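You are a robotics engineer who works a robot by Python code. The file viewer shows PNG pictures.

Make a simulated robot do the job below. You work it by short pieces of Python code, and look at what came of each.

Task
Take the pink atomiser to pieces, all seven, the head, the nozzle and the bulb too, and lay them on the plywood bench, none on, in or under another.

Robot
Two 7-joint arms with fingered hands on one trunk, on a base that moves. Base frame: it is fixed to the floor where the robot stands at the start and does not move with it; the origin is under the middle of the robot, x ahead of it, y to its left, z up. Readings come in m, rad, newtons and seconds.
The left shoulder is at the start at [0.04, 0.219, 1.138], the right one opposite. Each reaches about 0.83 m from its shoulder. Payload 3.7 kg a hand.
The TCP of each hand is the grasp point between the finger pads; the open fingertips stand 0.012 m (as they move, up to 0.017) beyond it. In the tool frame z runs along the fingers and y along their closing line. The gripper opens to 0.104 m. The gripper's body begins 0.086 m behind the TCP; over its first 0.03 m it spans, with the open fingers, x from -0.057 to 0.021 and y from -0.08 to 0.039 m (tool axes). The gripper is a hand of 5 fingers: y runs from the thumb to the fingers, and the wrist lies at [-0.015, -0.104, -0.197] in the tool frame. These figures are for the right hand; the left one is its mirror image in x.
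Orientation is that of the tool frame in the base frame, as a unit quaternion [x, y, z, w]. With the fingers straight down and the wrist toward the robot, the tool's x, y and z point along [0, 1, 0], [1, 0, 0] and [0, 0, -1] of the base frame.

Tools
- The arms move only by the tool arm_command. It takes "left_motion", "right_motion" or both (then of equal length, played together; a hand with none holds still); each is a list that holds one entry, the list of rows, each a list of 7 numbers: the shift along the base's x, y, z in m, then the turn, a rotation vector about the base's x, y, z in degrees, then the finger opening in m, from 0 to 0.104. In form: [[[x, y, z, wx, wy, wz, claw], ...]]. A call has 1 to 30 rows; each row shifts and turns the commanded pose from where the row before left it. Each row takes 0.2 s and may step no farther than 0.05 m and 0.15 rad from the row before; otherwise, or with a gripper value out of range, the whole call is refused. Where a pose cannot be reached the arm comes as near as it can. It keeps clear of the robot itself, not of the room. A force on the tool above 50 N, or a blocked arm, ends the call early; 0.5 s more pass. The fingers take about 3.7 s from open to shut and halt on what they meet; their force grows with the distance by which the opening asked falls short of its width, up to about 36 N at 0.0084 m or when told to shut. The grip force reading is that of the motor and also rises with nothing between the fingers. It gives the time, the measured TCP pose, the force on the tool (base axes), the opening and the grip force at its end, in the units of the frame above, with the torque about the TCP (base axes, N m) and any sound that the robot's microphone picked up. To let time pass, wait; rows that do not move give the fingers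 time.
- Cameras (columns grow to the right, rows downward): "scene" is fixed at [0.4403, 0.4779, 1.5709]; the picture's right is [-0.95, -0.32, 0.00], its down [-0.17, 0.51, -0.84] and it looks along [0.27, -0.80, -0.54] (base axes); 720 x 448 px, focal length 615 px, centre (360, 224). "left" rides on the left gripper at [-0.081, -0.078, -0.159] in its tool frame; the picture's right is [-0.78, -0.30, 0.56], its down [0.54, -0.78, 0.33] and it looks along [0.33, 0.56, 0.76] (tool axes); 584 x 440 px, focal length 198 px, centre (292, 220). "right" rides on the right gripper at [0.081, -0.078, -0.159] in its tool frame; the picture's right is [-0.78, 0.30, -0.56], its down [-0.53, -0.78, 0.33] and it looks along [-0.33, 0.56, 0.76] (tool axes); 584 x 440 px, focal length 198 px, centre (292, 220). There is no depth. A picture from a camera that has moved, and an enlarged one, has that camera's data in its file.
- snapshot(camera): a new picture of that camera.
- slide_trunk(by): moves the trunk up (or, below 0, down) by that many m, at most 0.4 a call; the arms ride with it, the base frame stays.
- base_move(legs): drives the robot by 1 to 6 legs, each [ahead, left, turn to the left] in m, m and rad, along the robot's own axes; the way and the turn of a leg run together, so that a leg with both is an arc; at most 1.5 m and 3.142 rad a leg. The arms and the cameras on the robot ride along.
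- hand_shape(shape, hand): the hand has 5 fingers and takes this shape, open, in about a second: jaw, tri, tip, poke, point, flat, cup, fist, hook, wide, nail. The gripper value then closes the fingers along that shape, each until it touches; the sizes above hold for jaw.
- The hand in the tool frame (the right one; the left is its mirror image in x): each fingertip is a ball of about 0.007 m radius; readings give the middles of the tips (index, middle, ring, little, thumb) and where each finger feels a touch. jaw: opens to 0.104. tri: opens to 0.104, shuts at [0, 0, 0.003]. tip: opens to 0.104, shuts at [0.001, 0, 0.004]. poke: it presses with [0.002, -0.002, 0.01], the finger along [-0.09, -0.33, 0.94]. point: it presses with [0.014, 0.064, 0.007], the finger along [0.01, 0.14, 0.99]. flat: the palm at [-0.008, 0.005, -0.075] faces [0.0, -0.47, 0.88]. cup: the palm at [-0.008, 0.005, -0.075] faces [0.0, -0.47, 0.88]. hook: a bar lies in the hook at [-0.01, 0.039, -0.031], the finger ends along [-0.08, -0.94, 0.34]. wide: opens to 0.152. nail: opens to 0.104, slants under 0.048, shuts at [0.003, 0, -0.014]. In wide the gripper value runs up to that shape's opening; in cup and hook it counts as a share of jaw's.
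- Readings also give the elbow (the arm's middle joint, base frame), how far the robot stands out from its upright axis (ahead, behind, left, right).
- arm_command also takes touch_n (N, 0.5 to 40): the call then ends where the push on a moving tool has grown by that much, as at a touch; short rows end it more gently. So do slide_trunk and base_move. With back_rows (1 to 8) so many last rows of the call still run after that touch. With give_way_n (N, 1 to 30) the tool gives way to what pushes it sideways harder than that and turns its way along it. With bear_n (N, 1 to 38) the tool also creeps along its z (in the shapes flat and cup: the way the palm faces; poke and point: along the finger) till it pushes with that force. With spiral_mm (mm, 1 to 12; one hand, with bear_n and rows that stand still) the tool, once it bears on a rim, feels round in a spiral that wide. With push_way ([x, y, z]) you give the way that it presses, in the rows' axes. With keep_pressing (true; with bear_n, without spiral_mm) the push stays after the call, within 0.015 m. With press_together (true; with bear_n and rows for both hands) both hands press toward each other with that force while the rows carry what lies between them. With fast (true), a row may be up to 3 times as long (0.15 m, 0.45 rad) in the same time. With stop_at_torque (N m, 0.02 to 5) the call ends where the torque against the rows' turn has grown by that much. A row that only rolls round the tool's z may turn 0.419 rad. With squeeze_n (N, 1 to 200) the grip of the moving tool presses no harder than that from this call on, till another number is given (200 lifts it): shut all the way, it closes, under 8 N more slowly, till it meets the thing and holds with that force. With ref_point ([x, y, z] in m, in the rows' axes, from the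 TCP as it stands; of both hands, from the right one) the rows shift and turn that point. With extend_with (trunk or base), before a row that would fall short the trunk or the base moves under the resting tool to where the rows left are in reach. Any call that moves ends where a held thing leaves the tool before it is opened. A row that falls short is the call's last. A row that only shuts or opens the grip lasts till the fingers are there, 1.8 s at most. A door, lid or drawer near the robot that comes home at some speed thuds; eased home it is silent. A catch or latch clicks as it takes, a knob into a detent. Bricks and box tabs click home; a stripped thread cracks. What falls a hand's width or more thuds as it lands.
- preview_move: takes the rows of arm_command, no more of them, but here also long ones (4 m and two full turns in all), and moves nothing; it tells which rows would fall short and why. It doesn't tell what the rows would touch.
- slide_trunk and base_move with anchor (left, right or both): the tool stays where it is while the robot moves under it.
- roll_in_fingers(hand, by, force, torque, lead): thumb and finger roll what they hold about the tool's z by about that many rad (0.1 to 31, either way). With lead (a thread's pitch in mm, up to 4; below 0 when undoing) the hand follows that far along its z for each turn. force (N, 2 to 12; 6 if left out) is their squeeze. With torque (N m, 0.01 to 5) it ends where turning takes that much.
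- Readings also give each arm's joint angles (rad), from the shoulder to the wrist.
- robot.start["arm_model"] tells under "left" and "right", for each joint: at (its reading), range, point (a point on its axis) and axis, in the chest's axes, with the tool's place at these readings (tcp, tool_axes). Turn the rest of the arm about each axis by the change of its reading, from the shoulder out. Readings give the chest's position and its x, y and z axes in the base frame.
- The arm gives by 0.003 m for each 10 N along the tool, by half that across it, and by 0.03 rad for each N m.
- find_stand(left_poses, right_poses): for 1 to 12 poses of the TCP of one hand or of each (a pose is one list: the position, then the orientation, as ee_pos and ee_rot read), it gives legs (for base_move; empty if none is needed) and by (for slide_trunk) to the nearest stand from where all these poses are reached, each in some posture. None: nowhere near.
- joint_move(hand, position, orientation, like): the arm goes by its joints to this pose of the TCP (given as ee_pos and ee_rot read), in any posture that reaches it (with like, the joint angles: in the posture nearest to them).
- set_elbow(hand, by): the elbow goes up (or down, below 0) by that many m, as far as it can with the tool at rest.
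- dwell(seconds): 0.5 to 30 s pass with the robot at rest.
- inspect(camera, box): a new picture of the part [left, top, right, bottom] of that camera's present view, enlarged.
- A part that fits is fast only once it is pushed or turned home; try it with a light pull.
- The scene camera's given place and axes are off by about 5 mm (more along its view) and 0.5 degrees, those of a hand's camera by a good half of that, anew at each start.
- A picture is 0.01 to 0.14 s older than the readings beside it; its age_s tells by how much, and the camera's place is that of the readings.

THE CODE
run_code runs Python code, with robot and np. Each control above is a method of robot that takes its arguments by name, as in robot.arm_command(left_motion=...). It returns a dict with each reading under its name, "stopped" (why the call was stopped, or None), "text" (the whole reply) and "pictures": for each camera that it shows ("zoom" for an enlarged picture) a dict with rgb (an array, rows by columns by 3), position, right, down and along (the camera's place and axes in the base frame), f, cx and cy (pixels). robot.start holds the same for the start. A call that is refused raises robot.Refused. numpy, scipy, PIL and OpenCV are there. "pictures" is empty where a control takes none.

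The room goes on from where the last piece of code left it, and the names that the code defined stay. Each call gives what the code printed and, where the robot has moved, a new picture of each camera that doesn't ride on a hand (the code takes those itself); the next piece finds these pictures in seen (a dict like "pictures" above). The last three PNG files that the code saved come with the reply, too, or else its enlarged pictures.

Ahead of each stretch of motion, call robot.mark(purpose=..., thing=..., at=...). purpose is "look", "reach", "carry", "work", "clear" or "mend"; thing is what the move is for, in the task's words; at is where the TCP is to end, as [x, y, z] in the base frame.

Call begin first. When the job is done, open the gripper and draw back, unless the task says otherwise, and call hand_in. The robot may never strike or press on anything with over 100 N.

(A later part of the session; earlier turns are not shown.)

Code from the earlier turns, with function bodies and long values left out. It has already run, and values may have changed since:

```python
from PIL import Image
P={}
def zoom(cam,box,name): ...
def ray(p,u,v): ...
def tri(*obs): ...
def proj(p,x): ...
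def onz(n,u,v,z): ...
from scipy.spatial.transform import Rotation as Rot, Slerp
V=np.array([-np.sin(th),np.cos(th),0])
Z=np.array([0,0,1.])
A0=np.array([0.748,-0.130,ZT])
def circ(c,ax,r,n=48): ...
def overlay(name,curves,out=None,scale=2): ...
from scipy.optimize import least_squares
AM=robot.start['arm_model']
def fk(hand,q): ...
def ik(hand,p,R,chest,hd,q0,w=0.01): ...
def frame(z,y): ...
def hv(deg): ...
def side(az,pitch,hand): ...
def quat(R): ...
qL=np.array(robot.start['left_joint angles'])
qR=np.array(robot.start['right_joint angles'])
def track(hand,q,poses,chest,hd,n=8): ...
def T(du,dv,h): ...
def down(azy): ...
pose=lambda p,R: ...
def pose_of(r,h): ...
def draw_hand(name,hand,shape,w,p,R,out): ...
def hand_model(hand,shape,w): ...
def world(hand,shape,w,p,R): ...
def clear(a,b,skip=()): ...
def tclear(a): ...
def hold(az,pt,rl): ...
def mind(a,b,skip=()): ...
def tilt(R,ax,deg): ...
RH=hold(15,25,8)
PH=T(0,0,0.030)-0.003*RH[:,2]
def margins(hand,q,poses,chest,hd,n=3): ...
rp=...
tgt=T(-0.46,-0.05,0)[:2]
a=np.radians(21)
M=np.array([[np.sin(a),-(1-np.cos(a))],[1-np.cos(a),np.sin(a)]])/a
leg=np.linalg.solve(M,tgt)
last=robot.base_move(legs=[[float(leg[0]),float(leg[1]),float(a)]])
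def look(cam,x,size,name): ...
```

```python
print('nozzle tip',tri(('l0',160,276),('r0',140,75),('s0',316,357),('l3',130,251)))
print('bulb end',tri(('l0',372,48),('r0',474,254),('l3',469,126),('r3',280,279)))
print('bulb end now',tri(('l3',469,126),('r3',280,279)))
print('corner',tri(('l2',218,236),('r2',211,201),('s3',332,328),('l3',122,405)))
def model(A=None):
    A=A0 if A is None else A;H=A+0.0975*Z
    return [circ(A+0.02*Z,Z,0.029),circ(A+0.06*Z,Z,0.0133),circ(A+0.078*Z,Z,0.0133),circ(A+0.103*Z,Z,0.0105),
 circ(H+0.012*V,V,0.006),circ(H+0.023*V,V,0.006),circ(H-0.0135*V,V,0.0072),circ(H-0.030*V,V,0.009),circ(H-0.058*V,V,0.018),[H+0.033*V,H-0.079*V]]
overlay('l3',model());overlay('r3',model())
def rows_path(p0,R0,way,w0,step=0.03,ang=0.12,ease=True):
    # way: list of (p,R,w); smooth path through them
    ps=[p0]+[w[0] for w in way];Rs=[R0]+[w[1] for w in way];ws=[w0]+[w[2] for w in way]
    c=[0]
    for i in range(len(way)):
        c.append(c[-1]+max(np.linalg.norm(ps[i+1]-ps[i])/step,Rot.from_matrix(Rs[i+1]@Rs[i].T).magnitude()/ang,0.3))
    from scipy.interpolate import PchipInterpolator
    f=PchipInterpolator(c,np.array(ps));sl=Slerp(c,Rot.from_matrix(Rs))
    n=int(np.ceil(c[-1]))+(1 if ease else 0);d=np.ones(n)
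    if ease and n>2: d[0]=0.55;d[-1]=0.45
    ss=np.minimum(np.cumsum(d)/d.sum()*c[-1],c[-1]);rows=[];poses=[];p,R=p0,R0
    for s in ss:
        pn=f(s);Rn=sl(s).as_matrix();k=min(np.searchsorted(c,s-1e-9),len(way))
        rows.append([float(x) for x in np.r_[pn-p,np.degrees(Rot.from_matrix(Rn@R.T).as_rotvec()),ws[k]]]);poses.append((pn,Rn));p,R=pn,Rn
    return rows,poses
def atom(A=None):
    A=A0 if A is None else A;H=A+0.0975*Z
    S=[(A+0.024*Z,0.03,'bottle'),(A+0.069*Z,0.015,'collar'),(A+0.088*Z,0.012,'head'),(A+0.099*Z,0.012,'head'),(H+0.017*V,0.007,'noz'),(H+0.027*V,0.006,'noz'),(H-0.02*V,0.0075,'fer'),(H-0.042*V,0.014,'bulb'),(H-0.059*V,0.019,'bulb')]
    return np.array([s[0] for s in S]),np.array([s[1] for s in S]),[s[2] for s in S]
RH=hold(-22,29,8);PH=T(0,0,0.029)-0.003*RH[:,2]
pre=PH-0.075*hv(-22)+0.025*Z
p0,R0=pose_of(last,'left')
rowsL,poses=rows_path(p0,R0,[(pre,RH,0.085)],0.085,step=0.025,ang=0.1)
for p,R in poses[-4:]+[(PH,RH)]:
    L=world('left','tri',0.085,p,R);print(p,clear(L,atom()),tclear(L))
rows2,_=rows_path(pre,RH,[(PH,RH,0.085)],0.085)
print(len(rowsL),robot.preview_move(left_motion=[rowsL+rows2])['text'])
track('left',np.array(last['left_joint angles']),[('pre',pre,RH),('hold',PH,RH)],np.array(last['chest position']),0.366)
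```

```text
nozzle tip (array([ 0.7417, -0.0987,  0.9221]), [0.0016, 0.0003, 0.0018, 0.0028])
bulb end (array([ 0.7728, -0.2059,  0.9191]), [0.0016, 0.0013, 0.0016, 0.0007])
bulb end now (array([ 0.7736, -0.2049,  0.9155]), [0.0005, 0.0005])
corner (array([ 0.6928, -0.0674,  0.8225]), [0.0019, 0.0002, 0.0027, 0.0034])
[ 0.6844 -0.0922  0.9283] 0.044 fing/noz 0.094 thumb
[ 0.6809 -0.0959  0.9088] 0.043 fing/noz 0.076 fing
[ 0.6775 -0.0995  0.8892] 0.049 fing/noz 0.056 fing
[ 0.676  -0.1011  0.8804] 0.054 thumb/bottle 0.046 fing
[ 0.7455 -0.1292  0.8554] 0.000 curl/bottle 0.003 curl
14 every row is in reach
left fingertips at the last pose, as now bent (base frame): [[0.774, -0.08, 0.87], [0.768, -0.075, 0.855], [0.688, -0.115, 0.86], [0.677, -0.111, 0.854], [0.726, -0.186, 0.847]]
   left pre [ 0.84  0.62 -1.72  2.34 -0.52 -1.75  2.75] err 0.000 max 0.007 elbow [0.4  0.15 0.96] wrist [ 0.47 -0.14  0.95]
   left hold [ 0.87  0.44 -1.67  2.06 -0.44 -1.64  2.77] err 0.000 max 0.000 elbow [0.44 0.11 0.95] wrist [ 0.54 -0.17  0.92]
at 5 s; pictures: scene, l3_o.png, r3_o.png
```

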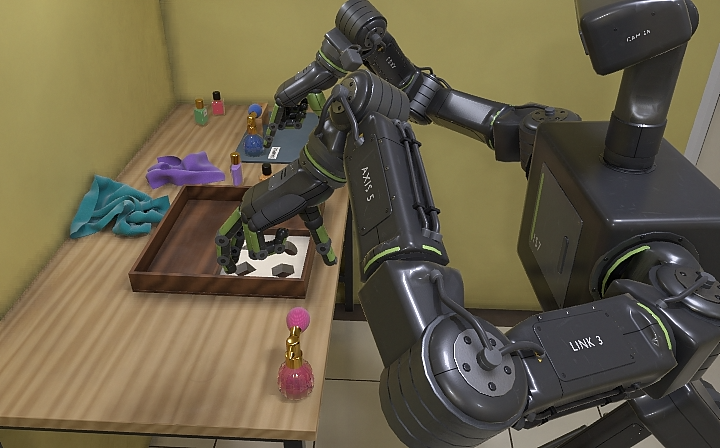

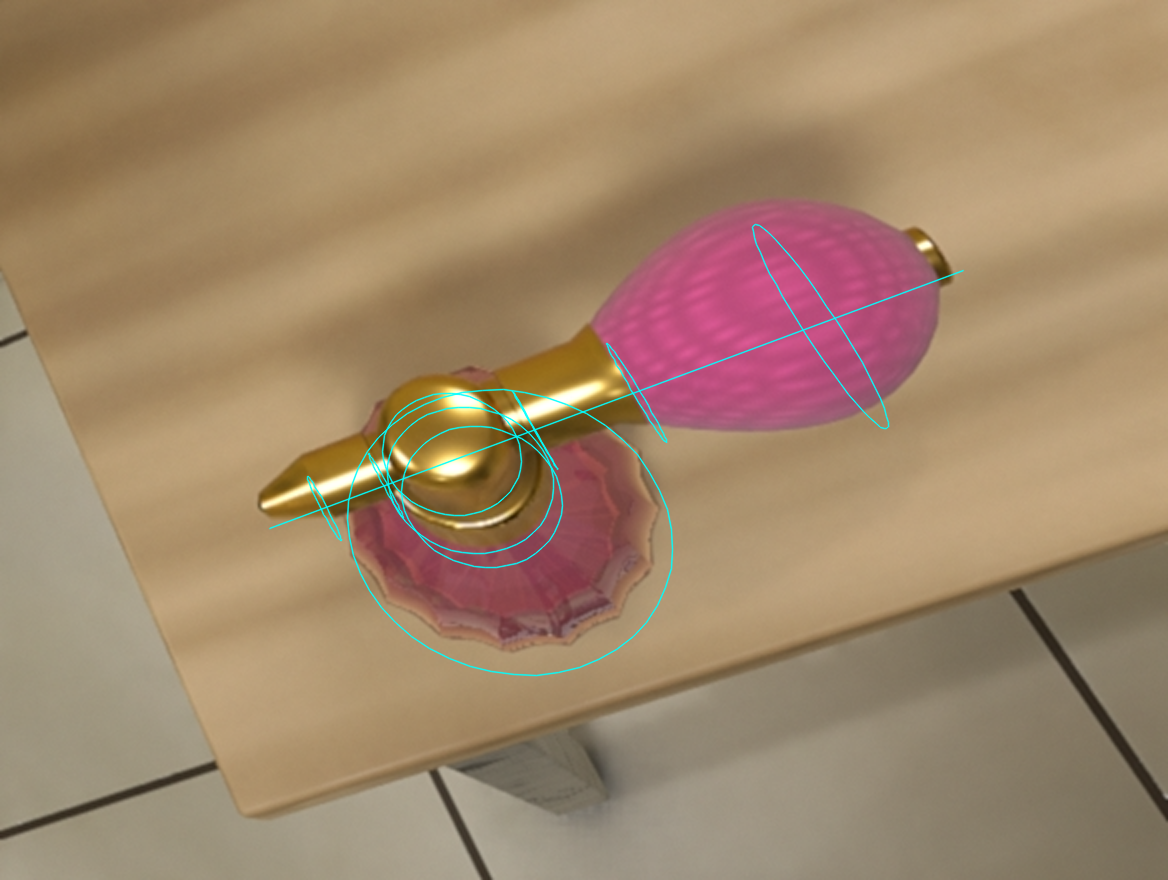

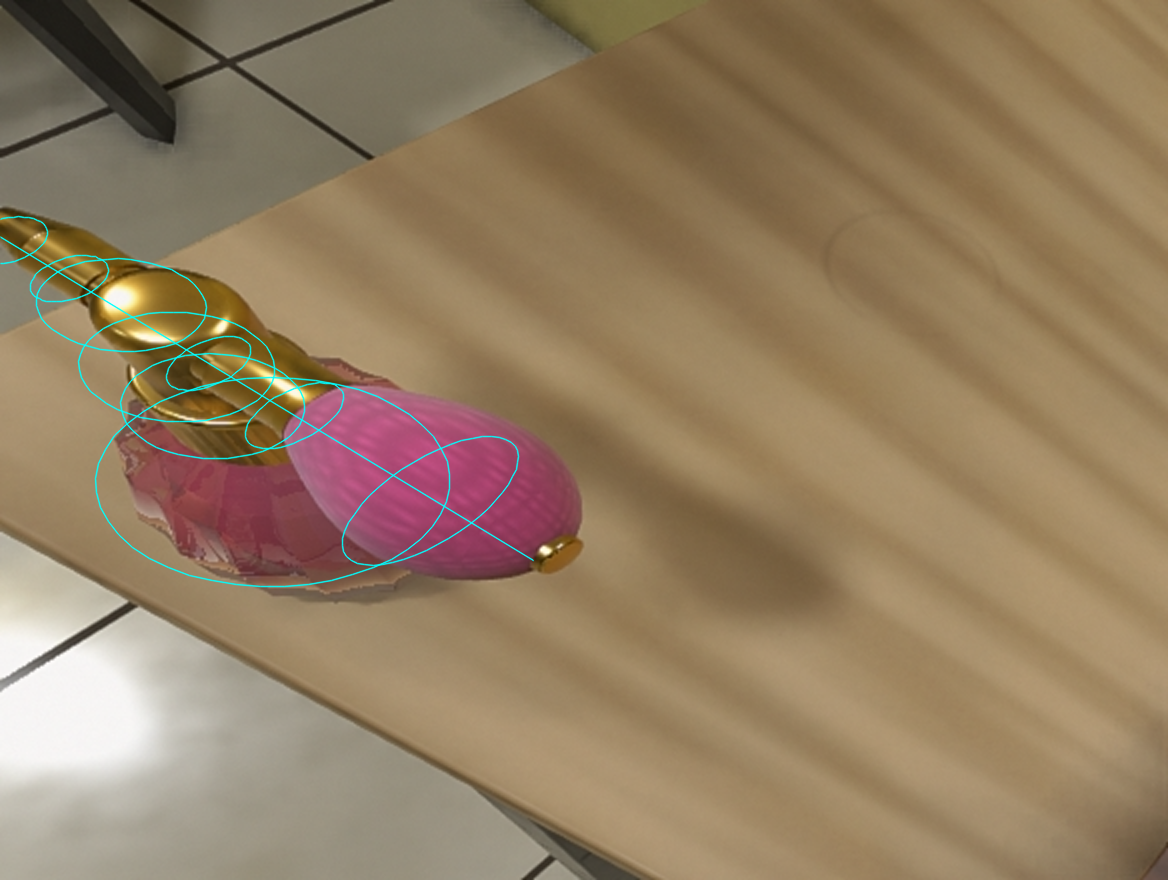

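```python
ZT=0.8215;A0=np.array([0.7518,-0.1292,ZT]);C0=np.array([0.694,-0.067,ZT])
CMD={'left':pose_of(last,'left'),'right':pose_of(last,'right')};W={'left':0.104,'right':0.104}
def brief(r,hands=('left','right')):
    print('t',r['t'],'stopped:',r['stopped'])
    for h in hands:
        print(' ',h,np.array(r[h+'_ee_pos']),'F',r[h+'_ft_force'],'M',r[h+'_ft_torque'],'w',r[h+'_gripper_width'],'g',r[h+'_grasp_force'])
    known=('t','left_ee','right_ee','left_ft','right_ft','left_gr','right_gr','left_shape','right_shape','left_fingertips','right_fingertips','left_joint','right_joint','left_elbow','right_elbow','robot x','stands out','chest')
    for l in r['text'].splitlines():
        if not (l.startswith(known[1:]) or l.startswith(('t:','trunk travel'))): print('  >',l)
def integrate(h,rows):
    p,R=CMD[h]
    for x in rows: p=p+np.array(x[:3]);R=Rot.from_rotvec(np.radians(x[3:6])).as_matrix()@R
    CMD[h]=(p,R);W[h]=rows[-1][6]
def send(rw,quiet=False,**kw):
    global last
    n=max(len(v) for v in rw.values())
    for h in rw: rw[h]=rw[h]+[[0,0,0,0,0,0,rw[h][-1][6]]]*(n-len(rw[h]))
    r=robot.arm_command(**{h+'_motion':[v] for h,v in rw.items()},**kw);last=r
    for h in rw:
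        integrate(h,rw[h])
        if r['stopped'] or 'bear_n' in kw or 'give_way_n' in kw: CMD[h]=pose_of(r,h)
    if not quiet: brief(r)
    return r
def go(step=0.03,ang=0.12,quiet=False,**kw):
    rw={h:rows_path(*CMD[h],kw.pop(h),W[h],step,ang)[0] for h in ('left','right') if h in kw}
    return send(rw,quiet,**kw)
PH=T(0,0,0.030)-0.003*RH[:,2]
pre=PH-0.055*hv(-22)+0.025*Z
robot.mark(purpose='reach',thing='pink atomiser bottle',at=[float(x) for x in PH])
go(left=[(pre+np.array([-0.005,0.005,0.08]),tilt(tilt(RH,hv(68),12),Z,-10),0.085),(pre,RH,0.085)],right=[(T(0,-0.03,0.18),down(15.2),0.04)],step=0.025,ang=0.1)
look('left',T(0,-0.02,0.055),0.15,'l4');look('right',T(0,-0.01,0.07),0.16,'r4')
overlay('l4',model());overlay('r4',model())
```

```text
t 8.5 stopped: None
  left [ 0.6989 -0.1099  0.8798] F [0.3, -0.1, 0.7] M [-0.01, -0.03, -0.01] w 0.0841 g 0.1
  right [ 0.7608 -0.1599  1.0006] F [0.1, 0.5, 0.1] M [0.02, -0.01, -0.02] w 0.0386 g 0.0
  > left joints allow a turn about the tool's z of: [3.491, -1.396]
  > right joints allow a turn about the tool's z of: [5.061, -1.047]
l4 3.23 times; it has an f, cx and cy of its own (440, 584, 3) 640.1 97.9 74.4
r4 3.74 times; it has an f, cx and cy of its own (440, 584, 3) 740.7 516.6 49.7
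at 9 s; pictures: scene, r4.png, l4_o.png, r4_o.png
```

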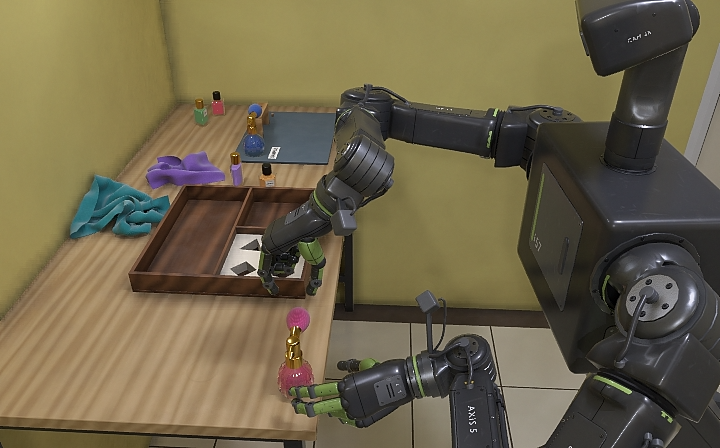

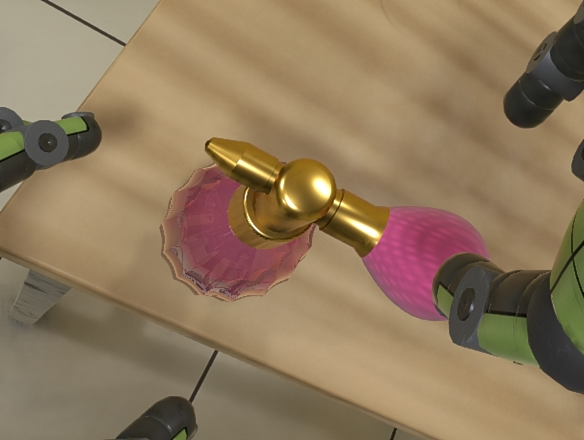

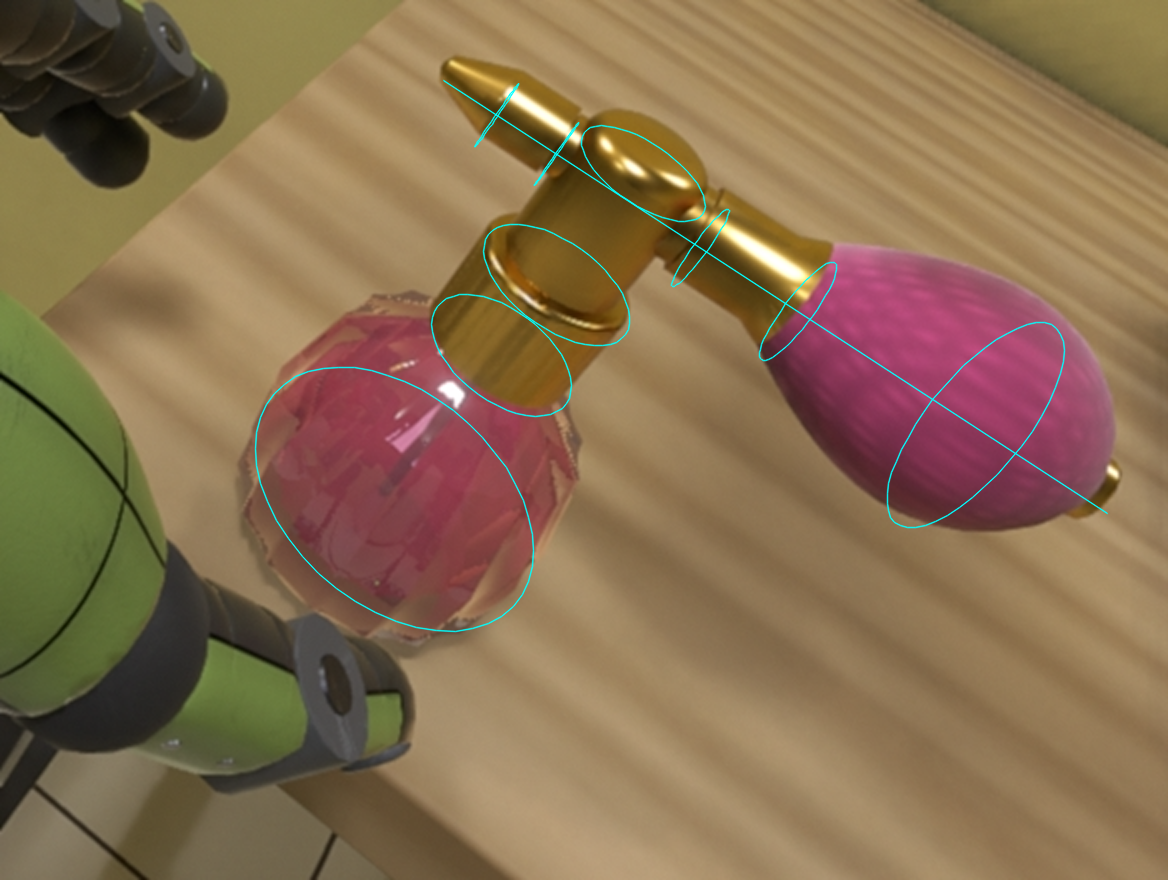

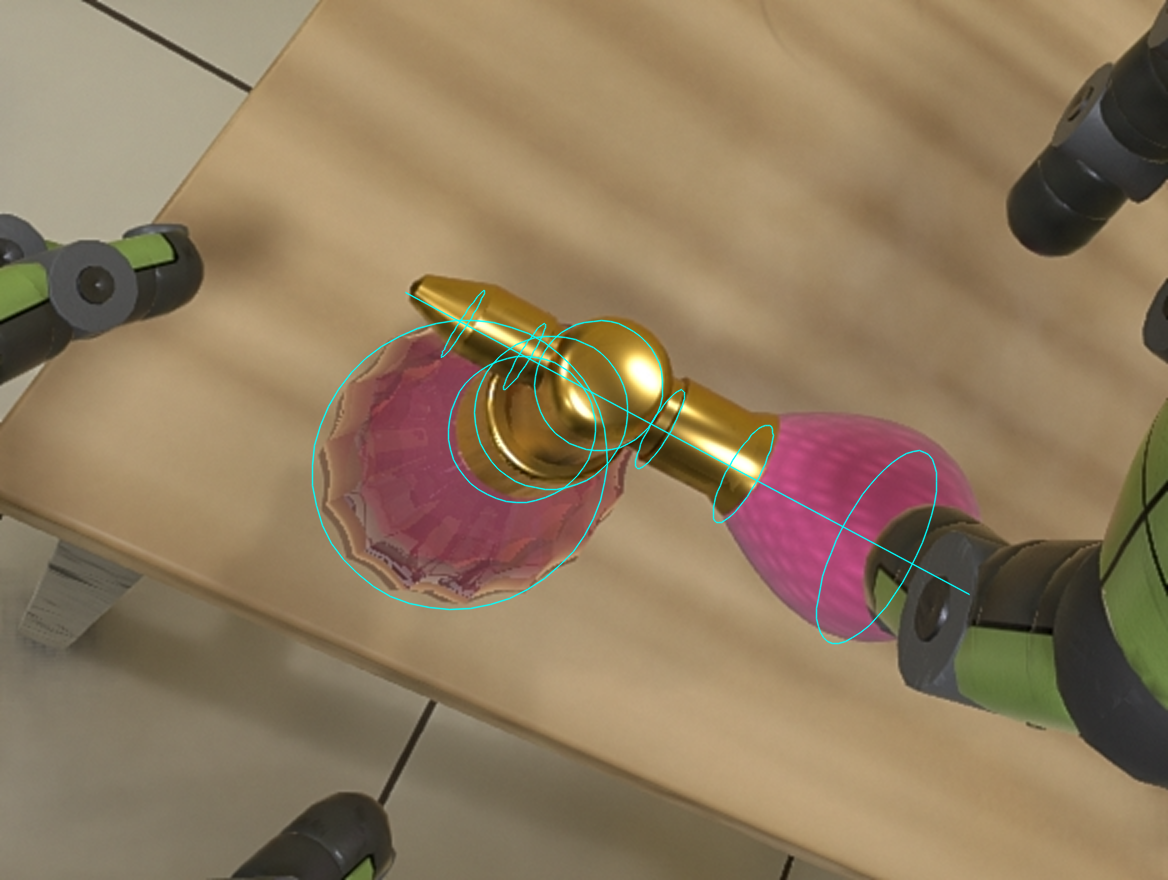

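```python
def tips(r,h):
    p,R=pose_of(r,h);return [p+R@np.array(t) for t in r[h+'_fingertips']]
tl,tr=tips(last,'left'),tips(last,'right')
look('scene',T(-0.01,0,0.1),0.2,'s5')
def balls(name,pts,r=0.007):
    return [circ(x,(x-P[name]['position'])/np.linalg.norm(x-P[name]['position']),r) for x in pts]
for n in ('l4','r4','s5'): overlay(n,balls(n,[tl[0],tl[1],tl[4],tr[0],tr[4]]))
```

```text
s5 3.33 times; it has an f, cx and cy of its own (448, 720, 3) 2051.4 570.0 -179.3
at 9 s; pictures: l4_o.png, r4_o.png, s5_o.png
```

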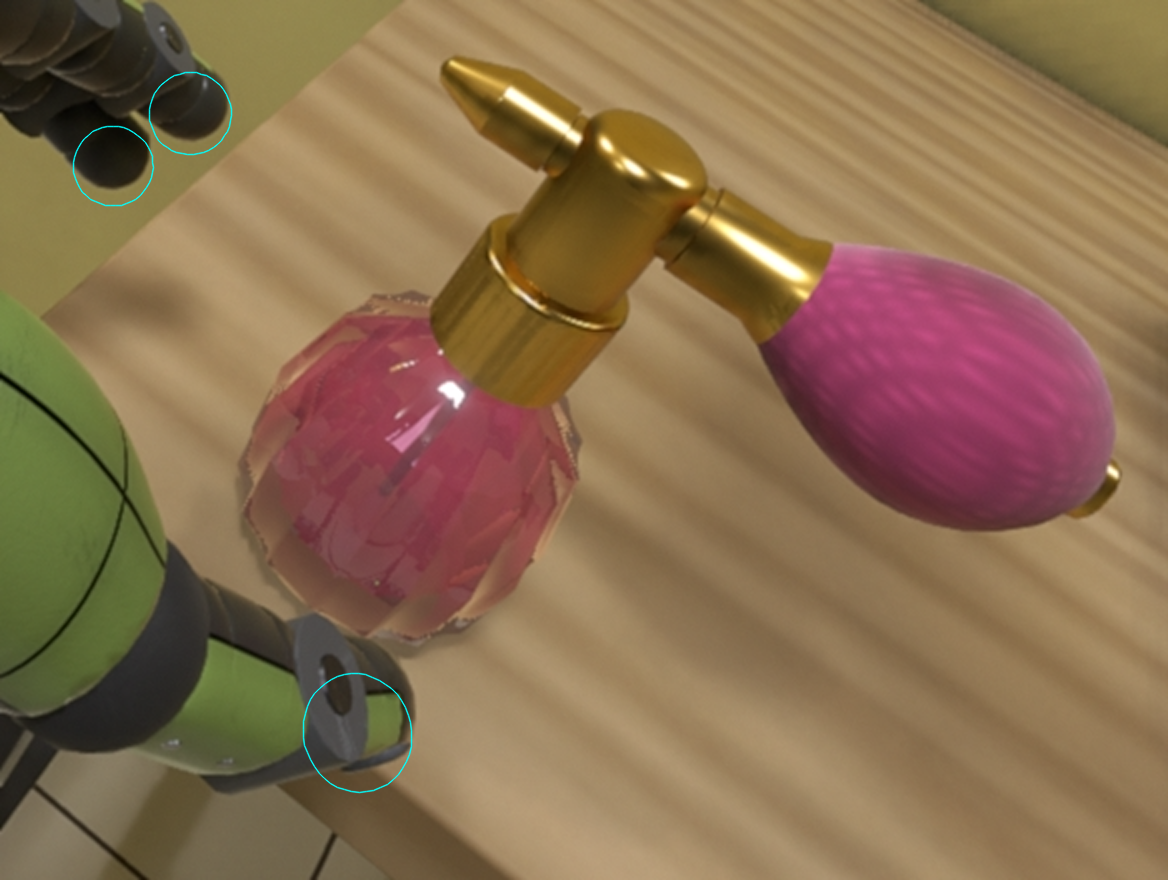

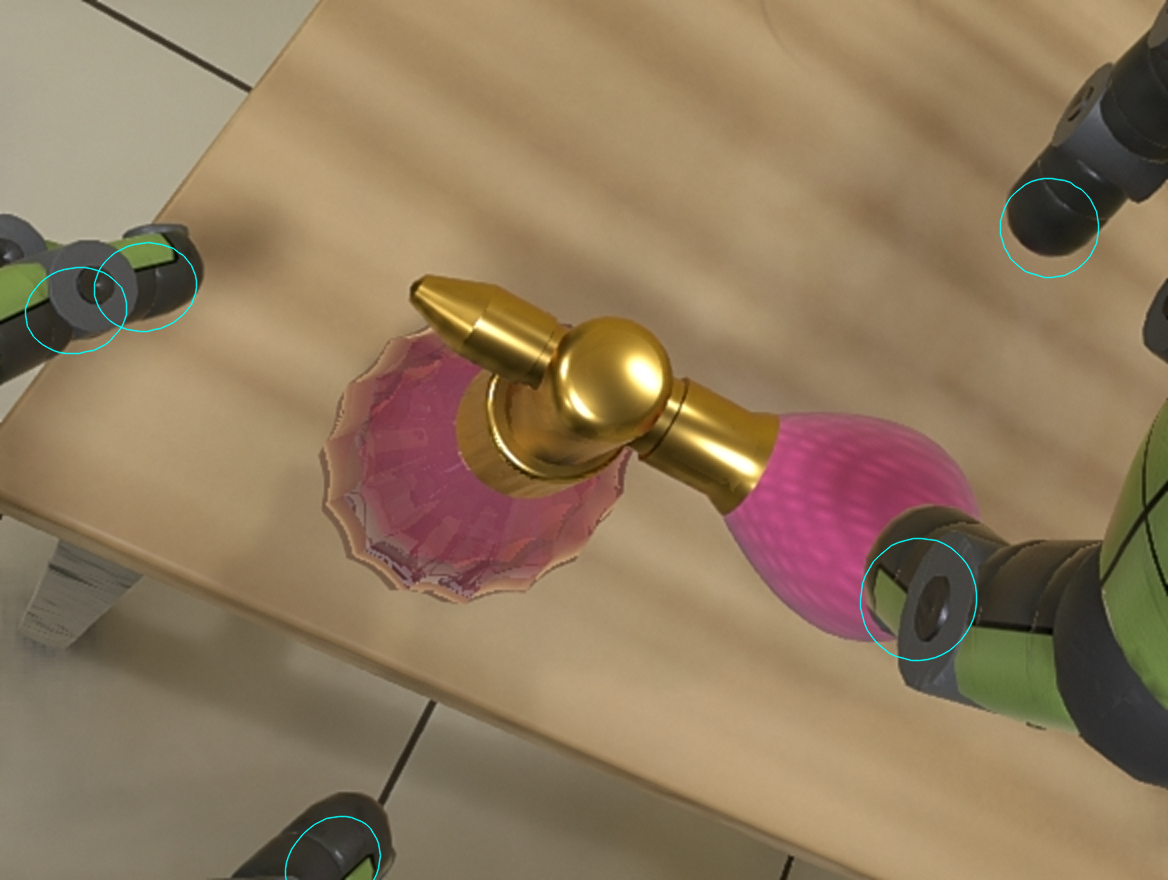

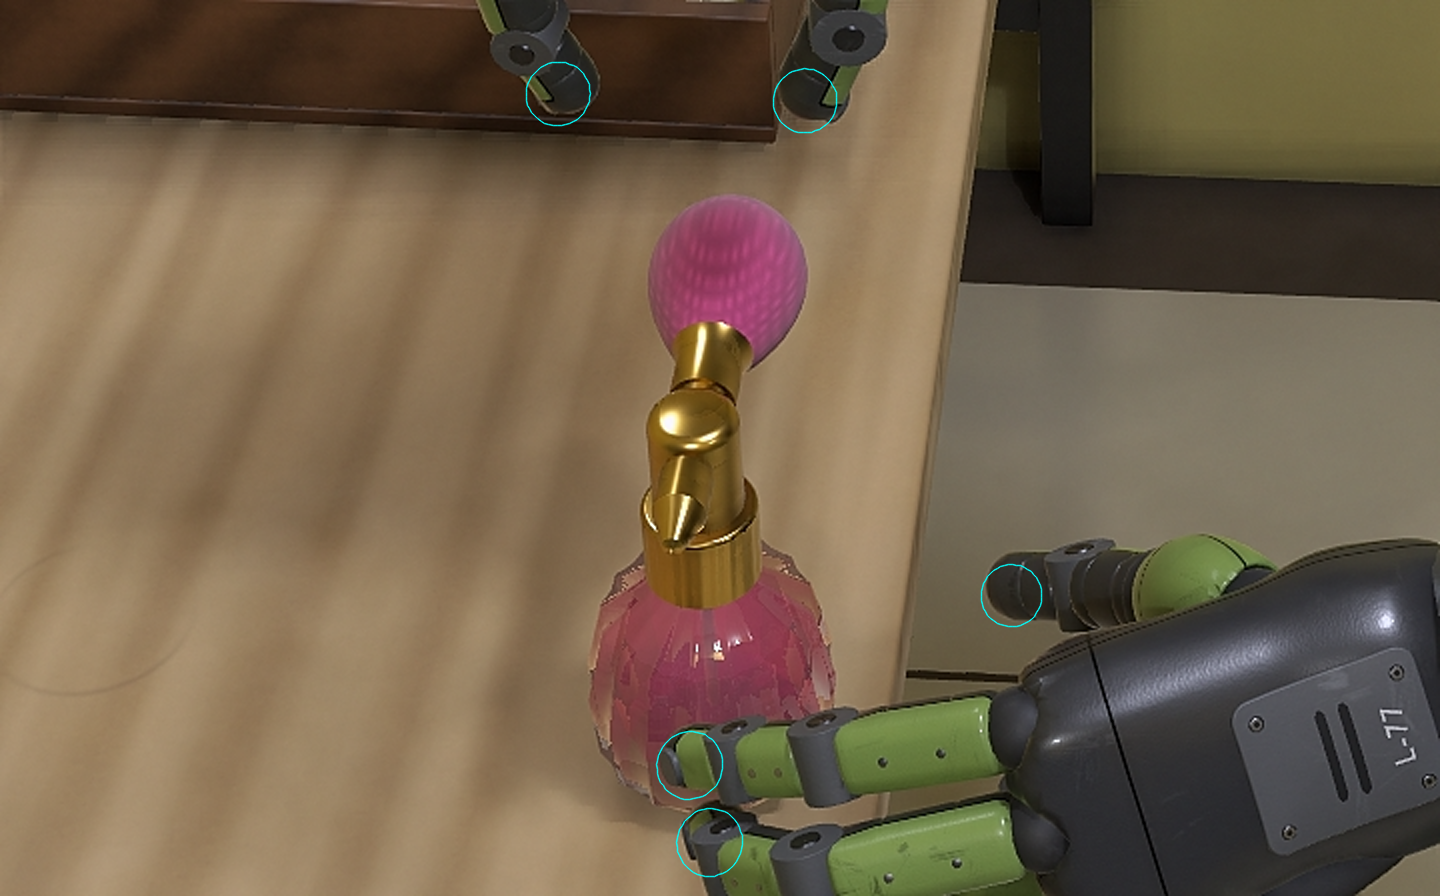

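```python
CAM={'l':'left','r':'right','s':'scene'}
RAW=dict(P)
def corr(p,c,off=np.zeros(3)):
    Rm=np.column_stack([p['right'],p['down'],p['along']]);R2=Rm@Rot.from_rotvec(c[3:]).as_matrix()
    q=dict(p);q['position']=p['position']+Rm@c[:3]+off;q['right'],q['down'],q['along']=R2.T;return q
known=[('l4',tl[0],94.5,49.5),('l4',tl[1],55.5,74),('l4',tl[4],180,354),('r4',tr[0],527,104.5),('r4',tr[4],461,284),('r4',tl[0],77,135),('r4',tl[4],172,420),
 ('s5',tr[0],284,42),('s5',tr[4],406,45),('s5',tl[4],509,293),('s5',tl[0],349,378.5)]
free={'noz':[('l0',160,276),('r0',140,75),('s0',316,357),('l3',130,251),('l4',223,34),('r4',207,144.5)],
 'end':[('l0',372,48),('r0',474,254),('l3',469,126),('r3',280,279),('l4',552.5,246.5)],
 'cor':[('l2',218,236),('r2',211,201),('s3',332,328),('l3',122,405)]}
early=('l0','r0','l2','r2')
def unpack(x): return {'l':x[:6],'r':x[6:12],'s':x[12:18]},x[18:21],x[21:].reshape(-1,3)
def res(x):
    c,off,X=unpack(x);o=[]
    def e(n,pt,u,v,s):
        p=corr(RAW[n],c[n[0]],off if n in early else np.zeros(3));d=(pt-p['position'])@p['along']
        return (proj(p,pt)-[u,v])*d/p['f']/s
    for n,pt,u,v in known:o+=list(e(n,pt,u,v,0.0006))
    for k,pt in zip(free,X):
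        for n,u,v in free[k]:o+=list(e(n,pt,u,v,0.001 if n in early else 0.0006))
    for k,s in (('l',0.6),('r',0.6),('s',1)): o+=list(c[k][:3]/(0.004*s))+list(c[k][3:]/(0.007*s))
    return np.r_[o,off/[0.003,0.003,0.0005]]
x0=np.r_[np.zeros(21),0.743,-0.098,0.92,0.773,-0.205,0.92,0.693,-0.067,0.822]
s=least_squares(res,x0,x_scale=0.001);CAL,off,X=unpack(s.x);print(CAL,off,X,np.sqrt(np.mean(s.fun**2)),s.fun.round(1))
d=X[0]-X[1];print(np.linalg.norm(d),np.degrees(np.arctan2(-d[0],d[1])))
for n in ('l3','r3','l4','r4','s5','s0','sb'): P[n]=corr(RAW[n],CAL[n[0]])
def zoom(cam,box,name):
    r=robot.inspect(camera=cam, box=box); z=r['pictures']['zoom']; RAW[name]=z;P[name]=corr(z,CAL[cam[0]])
    Image.fromarray(z['rgb']).save(name+'.png'); return z
print('head',tri(('l4',322,83),('r4',306,189),('s5',346,211),('l3',220,214)))
```

```text
{'l': array([-0.0008,  0.0024, -0.0026, -0.0007,  0.0038, -0.0029]), 'r': array([ 0.0004,  0.0017, -0.0016, -0.0041, -0.0032,  0.0038]), 's': array([-0.0007,  0.0004, -0.0001, -0.0018, -0.0013, -0.0005])} [ 0.0022  0.0002 -0.0001] [[ 0.7416 -0.0989  0.9204]
 [ 0.7704 -0.2066  0.9206]
 [ 0.6926 -0.0678  0.8208]] 0.599493371142085 [ 0.3  0.   0.7  0.9 -1.4 -0.9 -0.7 -0.2  0.1  1.1  0.7  0.4  0.3  0.5 -0.8  0.   0.2  0.4  0.3 -0.1 -0.2 -0.8 -0.6  0.1 -0.5  0.2  0.7  0.2  0.4 -0.2  0.
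 -0.1  0.4 -0.4 -0.2  0.2 -0.4  0.4  0.7 -0.7 -0.5 -1.7  0.   1.2 -0.2 -1.1  0.4  0.6 -0.3  0.4 -0.3  0.6 -0.3  1.  -1.1 -0.2  0.9 -0.7  0.2  0.7 -0.7 -1.
 -0.8  0.9 -0.2  0.1 -0.  -0.3 -0.2 -0.1  0.7  0.1 -0.2]
0.1114934175023372 14.974758812854008
head (array([ 0.7507, -0.131 ,  0.9249]), [0.0004, 0.0002, 0.0005, 0.0005])
at 9 s; pictures: none, as the robot has not moved
```

```python
th=np.radians(15.0); U=hv(15); V=hv(105)
ZT=0.8215;A0=np.array([0.7504,-0.1312,ZT]);HN=0.099
def model(A=None):
    A=A0 if A is None else A;H=A+HN*Z
    return [circ(A+0.02*Z,Z,0.029),circ(A,Z,0.022),circ(A+0.061*Z,Z,0.0131),circ(A+0.079*Z,Z,0.0131),circ(A+0.103*Z,Z,0.0098),
 circ(H+0.012*V,V,0.006),circ(H+0.023*V,V,0.006),circ(H-0.012*V,V,0.0072),circ(H-0.028*V,V,0.009),circ(H-0.056*V,V,0.018),[H+0.033*V,H-0.078*V]]
overlay('l4',model());overlay('r4',model());overlay('s5',model())
```

```text
at 9 s; pictures: l4_o.png, r4_o.png, s5_o.png
```

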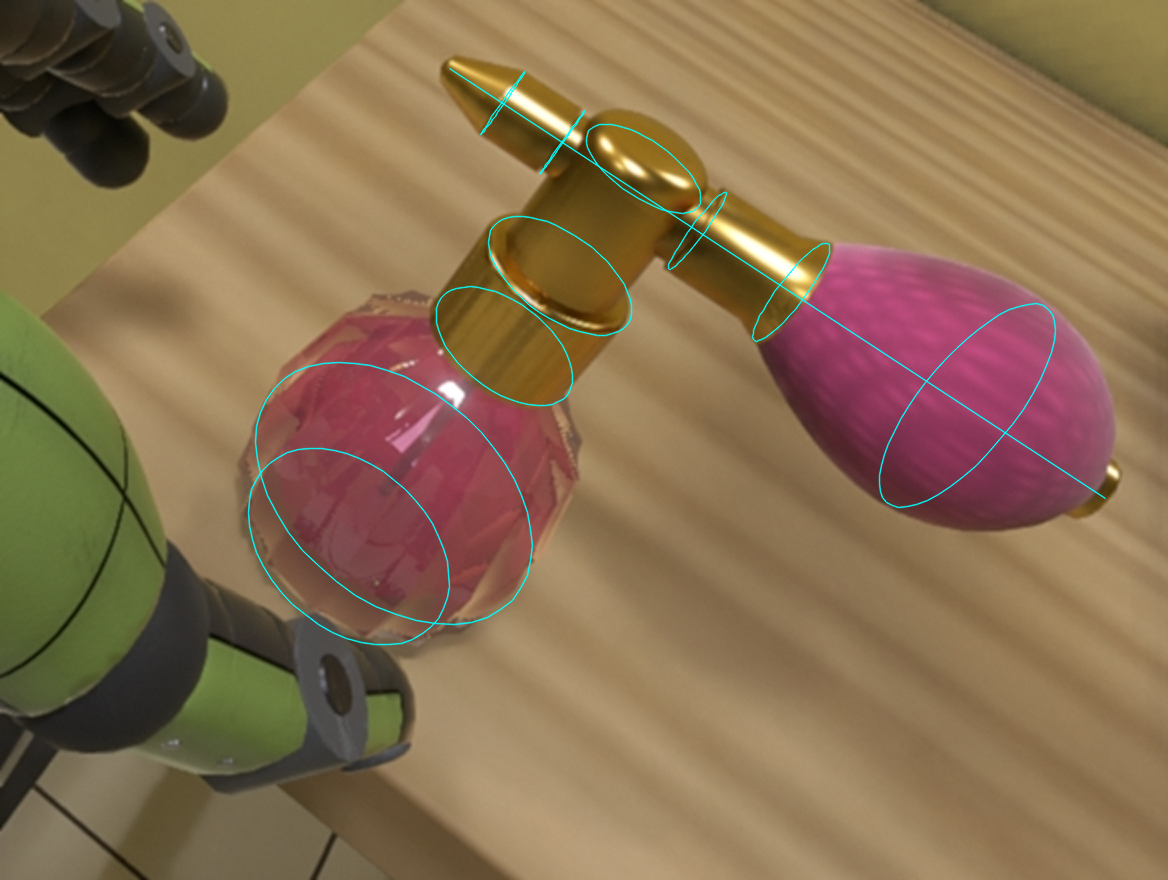

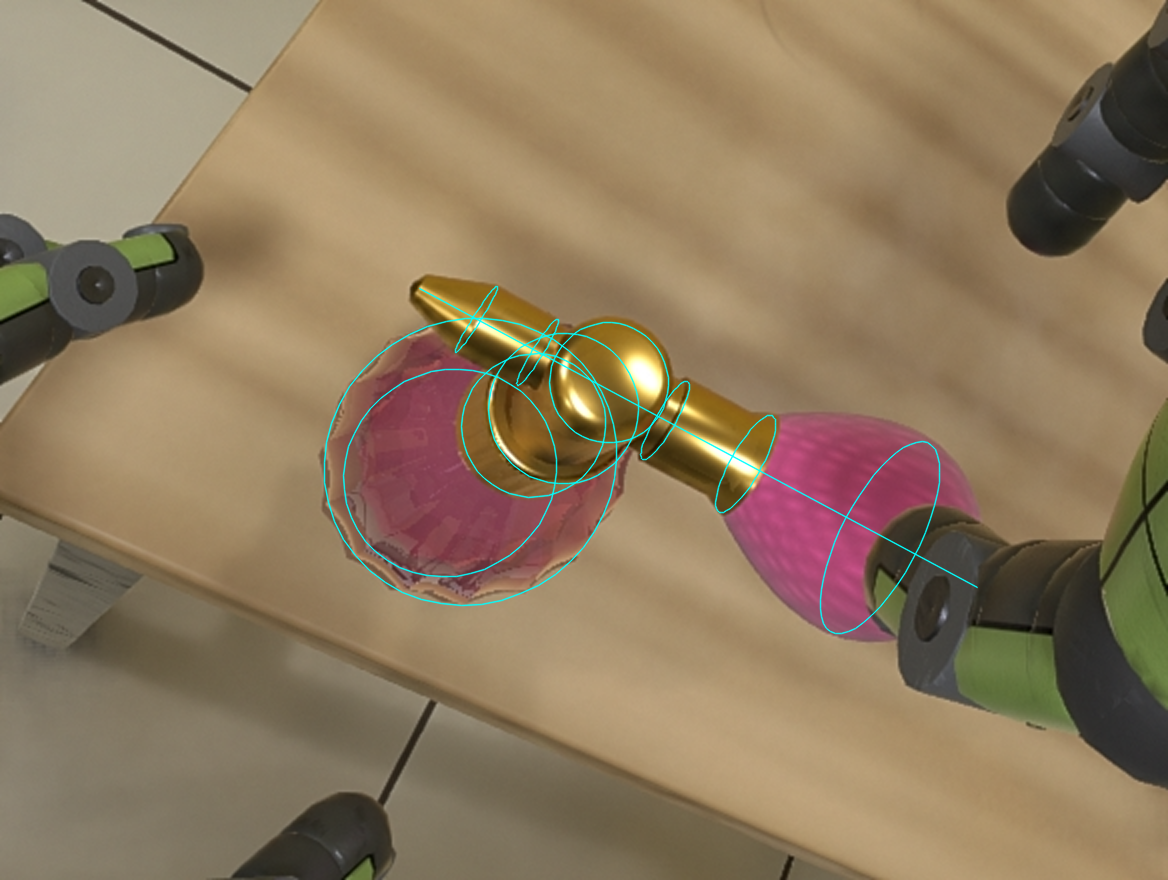

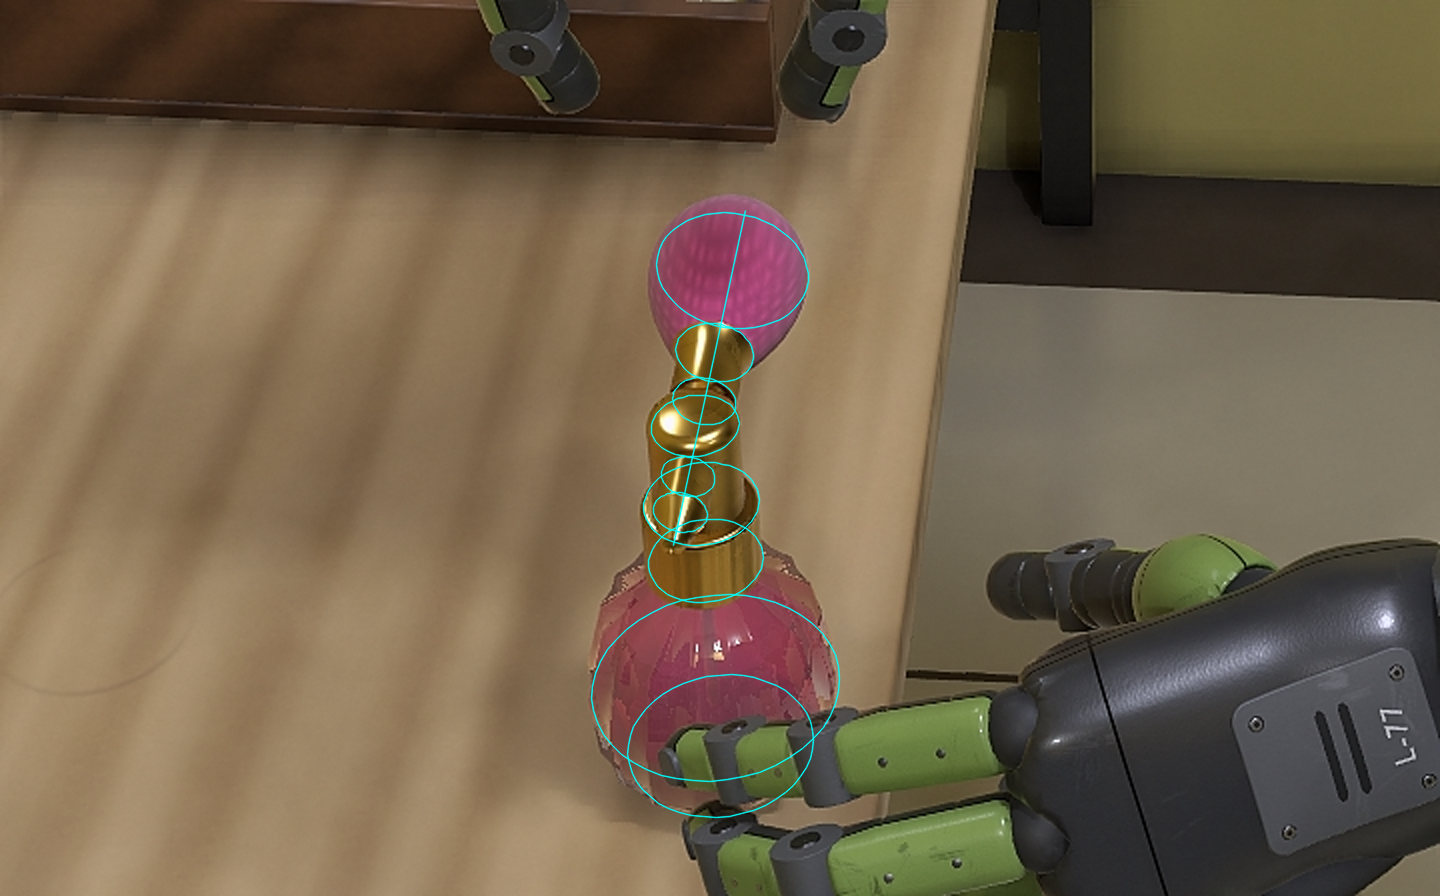

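```python
A0=np.array([0.7504,-0.1308,ZT])
PH=T(0,0,0.0305)-0.002*RH[:,2]
robot.mark(purpose='reach',thing='pink atomiser bottle',at=[float(x) for x in PH])
go(left=[(PH-0.018*hv(-22)+0.007*Z,RH,0.085),(PH,RH,0.078)],step=0.012,touch_n=4)
print(last['left_fingertips'])
look('left',T(-0.01,0.01,0.04),0.15,'l5');look('right',T(-0.01,0.01,0.04),0.16,'r5');look('scene',T(-0.02,0.01,0.04),0.15,'s6')
overlay('r5',model())
```

```text
t 11.4 stopped: None
  left [ 0.7488 -0.1312  0.8529] F [0.0, 0.2, 0.8] M [0.04, -0.03, 0.03] w 0.077 g 0.0
  right [ 0.7609 -0.1601  1.0005] F [0.4, -0.1, 0.1] M [0.02, 0.0, 0.01] w 0.0386 g 0.1
  > left joints allow a turn about the tool's z of: [3.665, -1.745]
[[-0.0085, 0.046, 0.0039], [0.0085, 0.045, 0.0042], [0.0246, -0.0069, -0.0552], [0.0363, -0.0081, -0.0617], [0.0004, -0.0463, 0.0026]]
at 11 s; pictures: scene, r5.png, s6.png, r5_o.png
```

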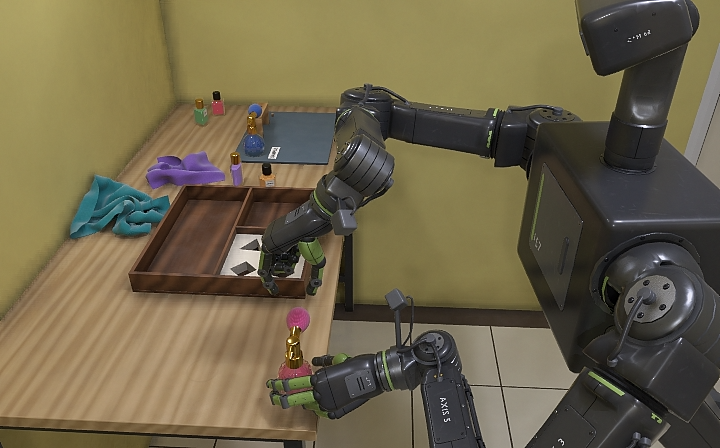

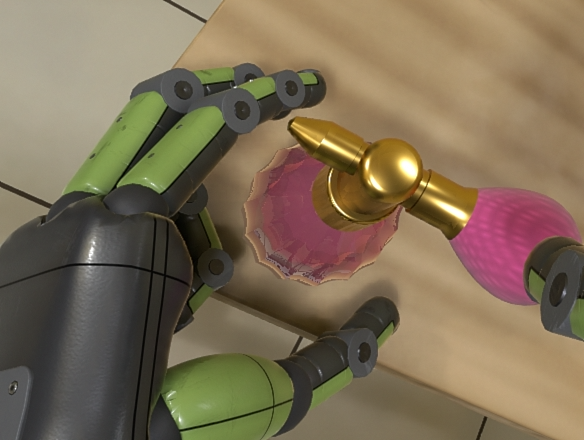

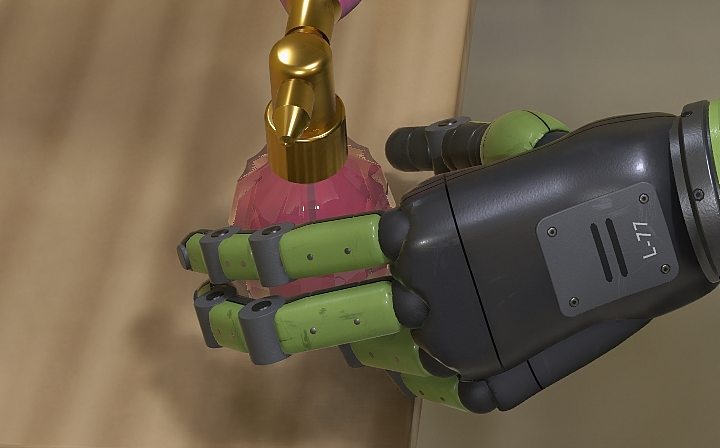

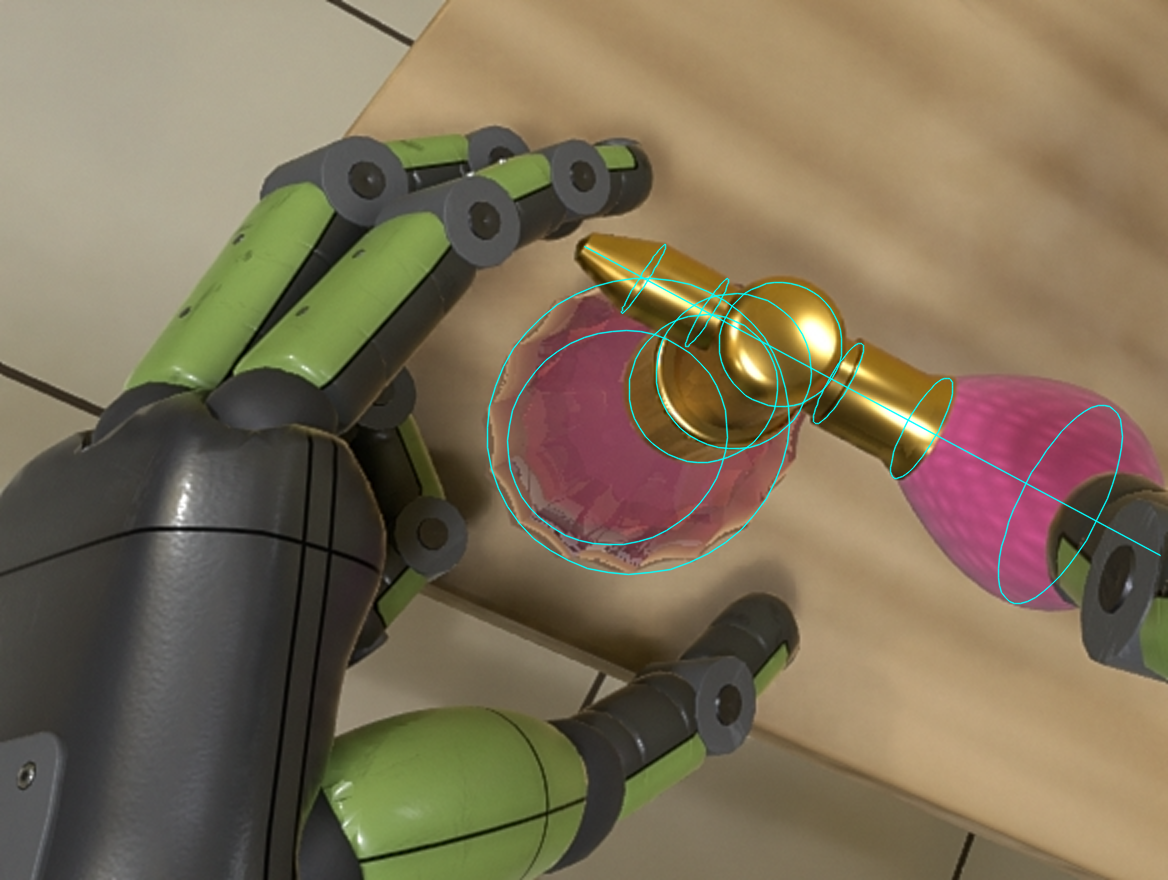

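```python
def grip(h,w,n=1,**kw): return send({h:[[0,0,0,0,0,0,w]]*n},**kw)
grip('left',0.0,2,squeeze_n=30)
print(last['left_fingertips'])
look('left',T(0,-0.01,0.06),0.15,'l5');look('right',T(-0.0,0.0,0.05),0.14,'r5')
overlay('r5',model());overlay('l5',model())
```

```text
t 13.5 stopped: None
  left [ 0.7483 -0.1314  0.8534] F [-1.1, -0.1, 0.6] M [-0.04, 0.02, -0.02] w 0.0433 g 29.8
  right [ 0.7608 -0.1601  1.0005] F [-0.4, -0.4, -0.8] M [0.02, 0.01, -0.03] w 0.0386 g 0.1
  > left_mean force: [-0.09, 0.29, 0.12]
  > left_touch: [[-0.0072, 0.0271, 0.0046], [0.01, 0.0291, 0.0033], -, -, [0.0009, -0.0278, 0.004]]
  > right_mean force: [0.03, 0.07, 0.07]
  > left joints allow a turn about the tool's z of: [3.665, -1.745]
[[-0.0086, 0.0301, 0.0036], [0.0085, 0.0322, 0.0042], [0.0252, -0.0073, -0.0623], [0.0363, -0.0067, -0.0676], [-0.0005, -0.0324, 0.0023]]
at 13 s; pictures: scene, r5.png, r5_o.png, l5_o.png
```

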